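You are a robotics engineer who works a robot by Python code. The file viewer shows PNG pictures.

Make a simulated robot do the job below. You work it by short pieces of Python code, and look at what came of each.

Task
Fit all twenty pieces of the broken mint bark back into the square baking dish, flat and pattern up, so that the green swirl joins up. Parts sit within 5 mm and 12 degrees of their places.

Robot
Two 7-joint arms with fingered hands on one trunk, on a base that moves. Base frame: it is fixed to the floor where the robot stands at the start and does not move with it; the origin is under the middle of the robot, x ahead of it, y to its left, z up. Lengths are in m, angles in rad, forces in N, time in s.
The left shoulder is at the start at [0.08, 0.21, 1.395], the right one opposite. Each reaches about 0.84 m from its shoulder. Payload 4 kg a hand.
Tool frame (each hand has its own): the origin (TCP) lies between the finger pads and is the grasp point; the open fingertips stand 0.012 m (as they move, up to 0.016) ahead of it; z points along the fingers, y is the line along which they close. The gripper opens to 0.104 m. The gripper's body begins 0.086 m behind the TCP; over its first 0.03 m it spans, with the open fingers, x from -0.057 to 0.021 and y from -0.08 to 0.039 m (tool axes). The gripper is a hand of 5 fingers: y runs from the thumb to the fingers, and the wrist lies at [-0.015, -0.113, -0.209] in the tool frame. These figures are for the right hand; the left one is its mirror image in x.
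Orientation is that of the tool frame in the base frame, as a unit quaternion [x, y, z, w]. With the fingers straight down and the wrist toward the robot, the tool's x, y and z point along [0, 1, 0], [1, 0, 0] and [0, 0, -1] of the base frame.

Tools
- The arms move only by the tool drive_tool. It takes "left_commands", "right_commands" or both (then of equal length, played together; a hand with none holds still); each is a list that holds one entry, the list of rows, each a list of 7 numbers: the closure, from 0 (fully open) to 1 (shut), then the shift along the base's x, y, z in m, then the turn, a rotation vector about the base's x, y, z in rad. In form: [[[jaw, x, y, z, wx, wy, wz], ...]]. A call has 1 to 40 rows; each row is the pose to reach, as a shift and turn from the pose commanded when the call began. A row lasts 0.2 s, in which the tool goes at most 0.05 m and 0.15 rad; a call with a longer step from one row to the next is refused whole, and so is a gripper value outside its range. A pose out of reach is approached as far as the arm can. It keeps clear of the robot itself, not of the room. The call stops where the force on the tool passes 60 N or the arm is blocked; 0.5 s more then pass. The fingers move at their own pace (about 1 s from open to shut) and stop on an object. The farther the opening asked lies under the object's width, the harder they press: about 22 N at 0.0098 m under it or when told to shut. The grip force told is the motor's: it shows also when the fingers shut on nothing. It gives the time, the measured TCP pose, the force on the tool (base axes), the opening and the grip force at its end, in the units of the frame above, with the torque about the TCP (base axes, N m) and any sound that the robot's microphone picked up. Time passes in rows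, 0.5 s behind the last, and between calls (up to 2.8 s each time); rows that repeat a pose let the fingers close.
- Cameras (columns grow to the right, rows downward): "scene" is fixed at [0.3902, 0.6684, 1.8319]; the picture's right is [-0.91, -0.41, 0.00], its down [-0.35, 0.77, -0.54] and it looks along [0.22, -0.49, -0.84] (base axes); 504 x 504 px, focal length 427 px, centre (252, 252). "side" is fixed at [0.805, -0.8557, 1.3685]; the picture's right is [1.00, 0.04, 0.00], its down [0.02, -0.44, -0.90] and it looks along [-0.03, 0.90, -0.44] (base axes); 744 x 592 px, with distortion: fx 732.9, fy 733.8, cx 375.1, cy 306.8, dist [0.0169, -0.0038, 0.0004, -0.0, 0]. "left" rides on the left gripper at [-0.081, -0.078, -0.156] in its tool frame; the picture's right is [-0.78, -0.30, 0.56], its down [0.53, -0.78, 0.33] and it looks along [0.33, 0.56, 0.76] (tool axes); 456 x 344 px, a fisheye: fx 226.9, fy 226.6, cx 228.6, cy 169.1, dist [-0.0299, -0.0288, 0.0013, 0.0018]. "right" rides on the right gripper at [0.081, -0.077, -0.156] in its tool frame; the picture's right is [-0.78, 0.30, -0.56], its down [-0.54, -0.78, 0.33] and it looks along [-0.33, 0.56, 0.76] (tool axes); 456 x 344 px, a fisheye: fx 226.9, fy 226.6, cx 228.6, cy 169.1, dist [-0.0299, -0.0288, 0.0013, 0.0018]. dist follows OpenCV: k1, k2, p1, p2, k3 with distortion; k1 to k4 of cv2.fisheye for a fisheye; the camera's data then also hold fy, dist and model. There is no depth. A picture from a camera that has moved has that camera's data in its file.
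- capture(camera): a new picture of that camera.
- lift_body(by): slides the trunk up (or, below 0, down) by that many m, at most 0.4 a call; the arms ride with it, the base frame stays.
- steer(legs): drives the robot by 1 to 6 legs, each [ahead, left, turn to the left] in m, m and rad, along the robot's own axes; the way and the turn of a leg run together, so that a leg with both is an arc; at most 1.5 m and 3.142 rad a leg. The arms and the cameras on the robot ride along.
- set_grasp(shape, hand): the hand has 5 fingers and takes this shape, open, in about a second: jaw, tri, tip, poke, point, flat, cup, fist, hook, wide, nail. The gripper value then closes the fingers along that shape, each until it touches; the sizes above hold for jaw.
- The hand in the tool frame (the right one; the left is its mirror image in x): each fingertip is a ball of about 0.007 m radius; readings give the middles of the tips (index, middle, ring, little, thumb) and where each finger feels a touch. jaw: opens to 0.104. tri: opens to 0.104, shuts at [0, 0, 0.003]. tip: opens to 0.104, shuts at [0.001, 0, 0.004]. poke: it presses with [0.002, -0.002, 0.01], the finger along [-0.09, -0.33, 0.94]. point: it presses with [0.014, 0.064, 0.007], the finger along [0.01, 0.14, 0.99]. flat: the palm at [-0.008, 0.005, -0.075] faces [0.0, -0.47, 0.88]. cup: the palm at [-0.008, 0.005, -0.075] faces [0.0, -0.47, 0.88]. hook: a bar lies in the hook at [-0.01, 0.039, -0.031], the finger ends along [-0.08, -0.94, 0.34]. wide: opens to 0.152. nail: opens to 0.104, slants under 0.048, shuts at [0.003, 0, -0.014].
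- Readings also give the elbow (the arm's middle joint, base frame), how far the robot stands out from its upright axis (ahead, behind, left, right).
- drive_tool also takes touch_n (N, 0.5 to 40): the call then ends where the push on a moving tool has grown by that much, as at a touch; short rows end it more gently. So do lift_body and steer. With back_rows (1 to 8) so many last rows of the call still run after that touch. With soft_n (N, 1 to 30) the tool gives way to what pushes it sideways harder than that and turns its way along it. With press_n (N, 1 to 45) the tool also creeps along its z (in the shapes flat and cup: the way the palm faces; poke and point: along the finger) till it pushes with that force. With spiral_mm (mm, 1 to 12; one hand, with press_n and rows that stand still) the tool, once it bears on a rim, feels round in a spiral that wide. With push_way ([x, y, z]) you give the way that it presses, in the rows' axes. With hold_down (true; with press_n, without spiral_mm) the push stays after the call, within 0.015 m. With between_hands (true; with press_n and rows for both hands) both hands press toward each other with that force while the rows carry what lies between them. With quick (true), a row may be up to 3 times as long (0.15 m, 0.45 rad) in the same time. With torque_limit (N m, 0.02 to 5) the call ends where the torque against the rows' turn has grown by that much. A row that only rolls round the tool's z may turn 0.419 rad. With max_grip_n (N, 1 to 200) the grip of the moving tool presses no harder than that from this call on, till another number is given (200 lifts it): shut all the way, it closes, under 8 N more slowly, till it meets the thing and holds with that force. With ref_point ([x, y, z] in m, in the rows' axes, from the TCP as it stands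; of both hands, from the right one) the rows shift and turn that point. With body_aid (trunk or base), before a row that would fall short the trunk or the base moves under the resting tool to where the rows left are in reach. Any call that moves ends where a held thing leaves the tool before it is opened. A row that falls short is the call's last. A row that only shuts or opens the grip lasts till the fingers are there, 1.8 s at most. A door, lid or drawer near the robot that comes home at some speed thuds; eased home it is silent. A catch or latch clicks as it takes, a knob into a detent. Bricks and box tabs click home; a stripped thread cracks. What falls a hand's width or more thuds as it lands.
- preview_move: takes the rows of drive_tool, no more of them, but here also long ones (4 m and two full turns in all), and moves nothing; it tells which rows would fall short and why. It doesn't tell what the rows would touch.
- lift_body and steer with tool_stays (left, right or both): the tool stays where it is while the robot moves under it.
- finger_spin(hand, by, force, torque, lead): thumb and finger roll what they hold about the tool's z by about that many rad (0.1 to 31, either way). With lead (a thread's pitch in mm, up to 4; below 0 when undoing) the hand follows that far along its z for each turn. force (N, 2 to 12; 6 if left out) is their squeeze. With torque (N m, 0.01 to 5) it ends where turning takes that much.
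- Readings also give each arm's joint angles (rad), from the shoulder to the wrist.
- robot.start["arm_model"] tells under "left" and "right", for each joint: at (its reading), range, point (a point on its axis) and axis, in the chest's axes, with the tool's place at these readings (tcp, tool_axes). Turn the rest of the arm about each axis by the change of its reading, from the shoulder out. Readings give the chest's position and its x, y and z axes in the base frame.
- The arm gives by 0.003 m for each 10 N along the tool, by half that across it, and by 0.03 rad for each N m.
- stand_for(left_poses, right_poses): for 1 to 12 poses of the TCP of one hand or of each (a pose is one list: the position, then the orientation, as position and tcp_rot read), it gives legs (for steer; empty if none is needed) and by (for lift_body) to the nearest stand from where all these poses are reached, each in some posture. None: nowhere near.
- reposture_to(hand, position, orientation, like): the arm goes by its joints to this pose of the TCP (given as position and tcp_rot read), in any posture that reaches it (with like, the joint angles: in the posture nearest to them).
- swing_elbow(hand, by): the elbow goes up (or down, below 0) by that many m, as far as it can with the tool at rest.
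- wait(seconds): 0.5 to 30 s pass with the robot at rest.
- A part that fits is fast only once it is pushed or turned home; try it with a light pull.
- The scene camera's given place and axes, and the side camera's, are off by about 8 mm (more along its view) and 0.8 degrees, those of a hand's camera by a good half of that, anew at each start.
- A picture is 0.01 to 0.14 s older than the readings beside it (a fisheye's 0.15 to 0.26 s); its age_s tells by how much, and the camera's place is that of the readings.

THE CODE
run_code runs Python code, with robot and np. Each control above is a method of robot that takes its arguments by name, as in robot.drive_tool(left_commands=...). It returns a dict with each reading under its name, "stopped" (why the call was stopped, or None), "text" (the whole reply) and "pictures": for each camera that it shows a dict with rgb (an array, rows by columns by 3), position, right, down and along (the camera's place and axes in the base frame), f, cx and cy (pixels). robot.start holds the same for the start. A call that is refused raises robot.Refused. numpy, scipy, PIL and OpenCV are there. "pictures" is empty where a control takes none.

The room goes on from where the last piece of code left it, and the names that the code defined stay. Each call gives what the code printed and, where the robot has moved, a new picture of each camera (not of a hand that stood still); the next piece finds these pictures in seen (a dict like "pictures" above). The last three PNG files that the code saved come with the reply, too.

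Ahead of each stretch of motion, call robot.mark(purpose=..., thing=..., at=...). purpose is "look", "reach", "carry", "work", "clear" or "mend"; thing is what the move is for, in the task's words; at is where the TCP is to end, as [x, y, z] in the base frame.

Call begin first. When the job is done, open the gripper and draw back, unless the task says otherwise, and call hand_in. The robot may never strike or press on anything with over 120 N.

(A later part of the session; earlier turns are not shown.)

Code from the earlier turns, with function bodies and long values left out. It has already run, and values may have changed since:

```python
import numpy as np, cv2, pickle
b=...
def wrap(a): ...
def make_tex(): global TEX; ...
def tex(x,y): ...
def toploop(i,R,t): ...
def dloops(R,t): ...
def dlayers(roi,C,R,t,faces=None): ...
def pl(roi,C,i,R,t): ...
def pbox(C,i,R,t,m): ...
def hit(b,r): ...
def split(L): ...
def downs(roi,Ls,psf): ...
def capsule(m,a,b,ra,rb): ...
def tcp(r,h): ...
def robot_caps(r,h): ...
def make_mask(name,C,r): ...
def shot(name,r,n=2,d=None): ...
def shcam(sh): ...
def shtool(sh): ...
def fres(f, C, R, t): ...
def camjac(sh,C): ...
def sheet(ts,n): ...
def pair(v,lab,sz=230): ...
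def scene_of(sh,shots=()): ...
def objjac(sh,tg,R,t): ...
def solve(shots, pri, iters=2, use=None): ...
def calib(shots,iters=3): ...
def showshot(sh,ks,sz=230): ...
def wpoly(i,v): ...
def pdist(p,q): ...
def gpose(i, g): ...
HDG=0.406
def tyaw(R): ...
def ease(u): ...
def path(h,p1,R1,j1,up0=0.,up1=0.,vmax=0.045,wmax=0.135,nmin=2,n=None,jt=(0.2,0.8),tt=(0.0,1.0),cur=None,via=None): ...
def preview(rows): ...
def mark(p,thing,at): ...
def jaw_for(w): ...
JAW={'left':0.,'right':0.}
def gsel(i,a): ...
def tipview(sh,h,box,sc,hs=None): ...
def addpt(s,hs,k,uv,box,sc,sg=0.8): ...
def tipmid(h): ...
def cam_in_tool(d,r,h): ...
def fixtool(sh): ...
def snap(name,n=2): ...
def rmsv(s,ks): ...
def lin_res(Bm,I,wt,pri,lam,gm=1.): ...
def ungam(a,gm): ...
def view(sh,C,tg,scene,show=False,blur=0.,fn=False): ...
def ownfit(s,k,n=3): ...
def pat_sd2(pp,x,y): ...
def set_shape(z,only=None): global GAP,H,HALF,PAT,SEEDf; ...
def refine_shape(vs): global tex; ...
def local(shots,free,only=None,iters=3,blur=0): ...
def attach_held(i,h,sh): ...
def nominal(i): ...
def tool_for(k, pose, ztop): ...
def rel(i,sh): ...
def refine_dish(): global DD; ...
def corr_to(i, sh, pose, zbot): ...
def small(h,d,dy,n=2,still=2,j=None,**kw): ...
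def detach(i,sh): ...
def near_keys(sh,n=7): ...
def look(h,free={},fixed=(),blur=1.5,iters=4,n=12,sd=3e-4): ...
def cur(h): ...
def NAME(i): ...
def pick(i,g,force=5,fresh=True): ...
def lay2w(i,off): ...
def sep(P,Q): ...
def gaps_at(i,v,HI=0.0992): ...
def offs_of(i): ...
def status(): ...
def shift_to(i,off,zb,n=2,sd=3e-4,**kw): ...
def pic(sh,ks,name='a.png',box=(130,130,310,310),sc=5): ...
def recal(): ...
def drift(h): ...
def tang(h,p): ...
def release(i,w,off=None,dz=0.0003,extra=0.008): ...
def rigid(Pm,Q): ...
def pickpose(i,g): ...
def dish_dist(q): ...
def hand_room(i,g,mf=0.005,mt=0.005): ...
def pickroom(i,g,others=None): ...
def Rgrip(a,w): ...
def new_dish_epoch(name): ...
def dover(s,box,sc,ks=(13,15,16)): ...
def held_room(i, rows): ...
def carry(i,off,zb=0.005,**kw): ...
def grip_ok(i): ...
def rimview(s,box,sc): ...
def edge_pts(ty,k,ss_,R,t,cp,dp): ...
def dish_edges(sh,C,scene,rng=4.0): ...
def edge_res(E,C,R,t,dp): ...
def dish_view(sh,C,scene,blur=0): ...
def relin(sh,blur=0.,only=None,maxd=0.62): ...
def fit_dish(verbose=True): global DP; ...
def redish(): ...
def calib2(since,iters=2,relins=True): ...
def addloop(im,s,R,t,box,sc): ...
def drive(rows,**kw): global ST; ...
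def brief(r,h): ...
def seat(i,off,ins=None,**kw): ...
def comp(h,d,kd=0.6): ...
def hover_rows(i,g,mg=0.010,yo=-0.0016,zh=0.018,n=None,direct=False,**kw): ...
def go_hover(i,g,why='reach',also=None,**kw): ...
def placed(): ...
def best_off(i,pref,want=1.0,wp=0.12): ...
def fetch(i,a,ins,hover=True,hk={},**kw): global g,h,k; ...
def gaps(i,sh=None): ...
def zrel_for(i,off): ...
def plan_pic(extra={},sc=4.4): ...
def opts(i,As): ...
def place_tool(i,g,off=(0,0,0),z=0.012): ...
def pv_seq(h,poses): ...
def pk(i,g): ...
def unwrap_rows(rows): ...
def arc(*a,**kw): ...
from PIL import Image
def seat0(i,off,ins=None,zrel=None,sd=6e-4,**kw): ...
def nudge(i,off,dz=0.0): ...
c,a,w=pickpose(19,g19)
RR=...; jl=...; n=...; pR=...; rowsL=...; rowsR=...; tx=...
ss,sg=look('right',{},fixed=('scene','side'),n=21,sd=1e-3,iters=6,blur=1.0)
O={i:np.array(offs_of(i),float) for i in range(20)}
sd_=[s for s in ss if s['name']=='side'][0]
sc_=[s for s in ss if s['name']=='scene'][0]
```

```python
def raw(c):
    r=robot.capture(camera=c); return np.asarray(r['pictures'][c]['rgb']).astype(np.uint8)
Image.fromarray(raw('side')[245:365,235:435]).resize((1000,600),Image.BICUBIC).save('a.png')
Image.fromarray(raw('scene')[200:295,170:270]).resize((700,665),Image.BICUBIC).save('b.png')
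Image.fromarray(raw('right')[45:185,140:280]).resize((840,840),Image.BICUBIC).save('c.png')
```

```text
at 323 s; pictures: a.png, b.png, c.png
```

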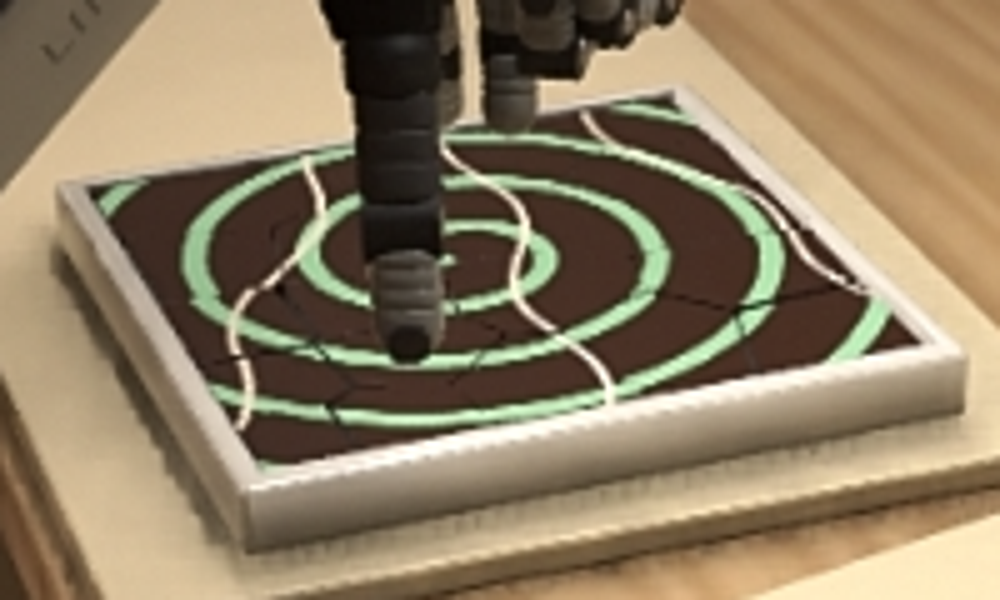

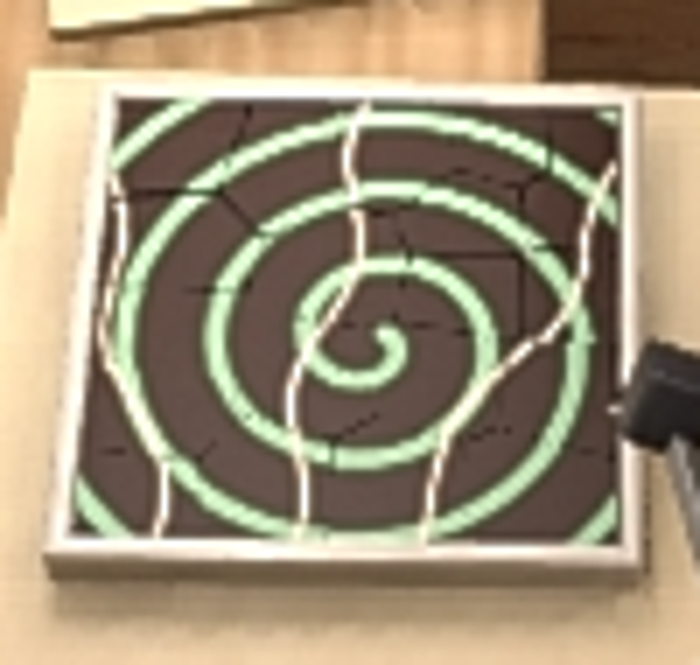

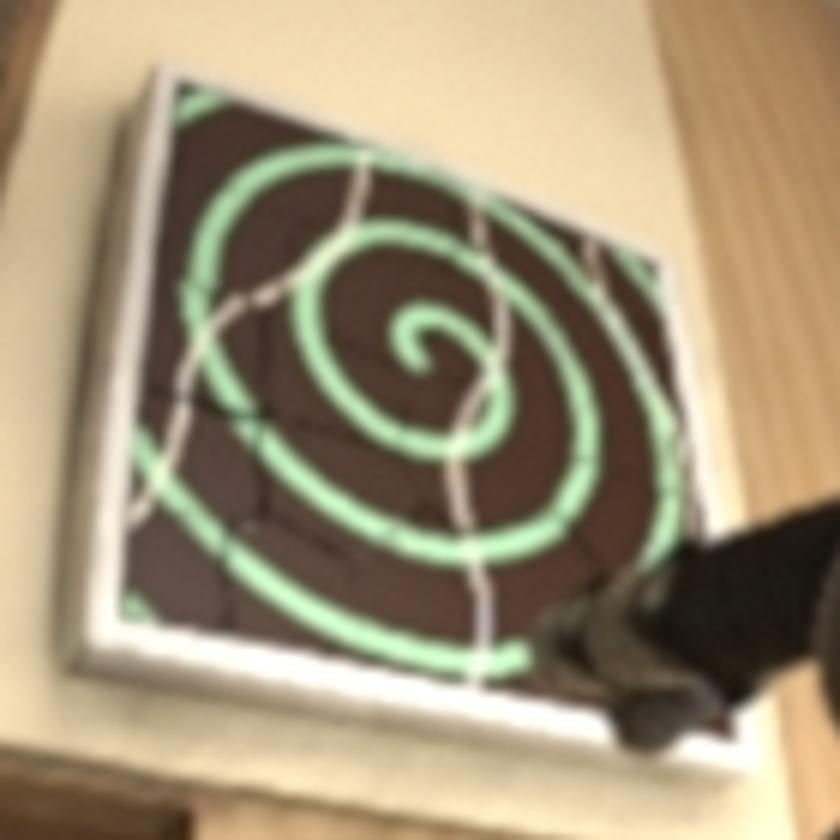

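Request:
hand_in()

```text
Handed in.
```

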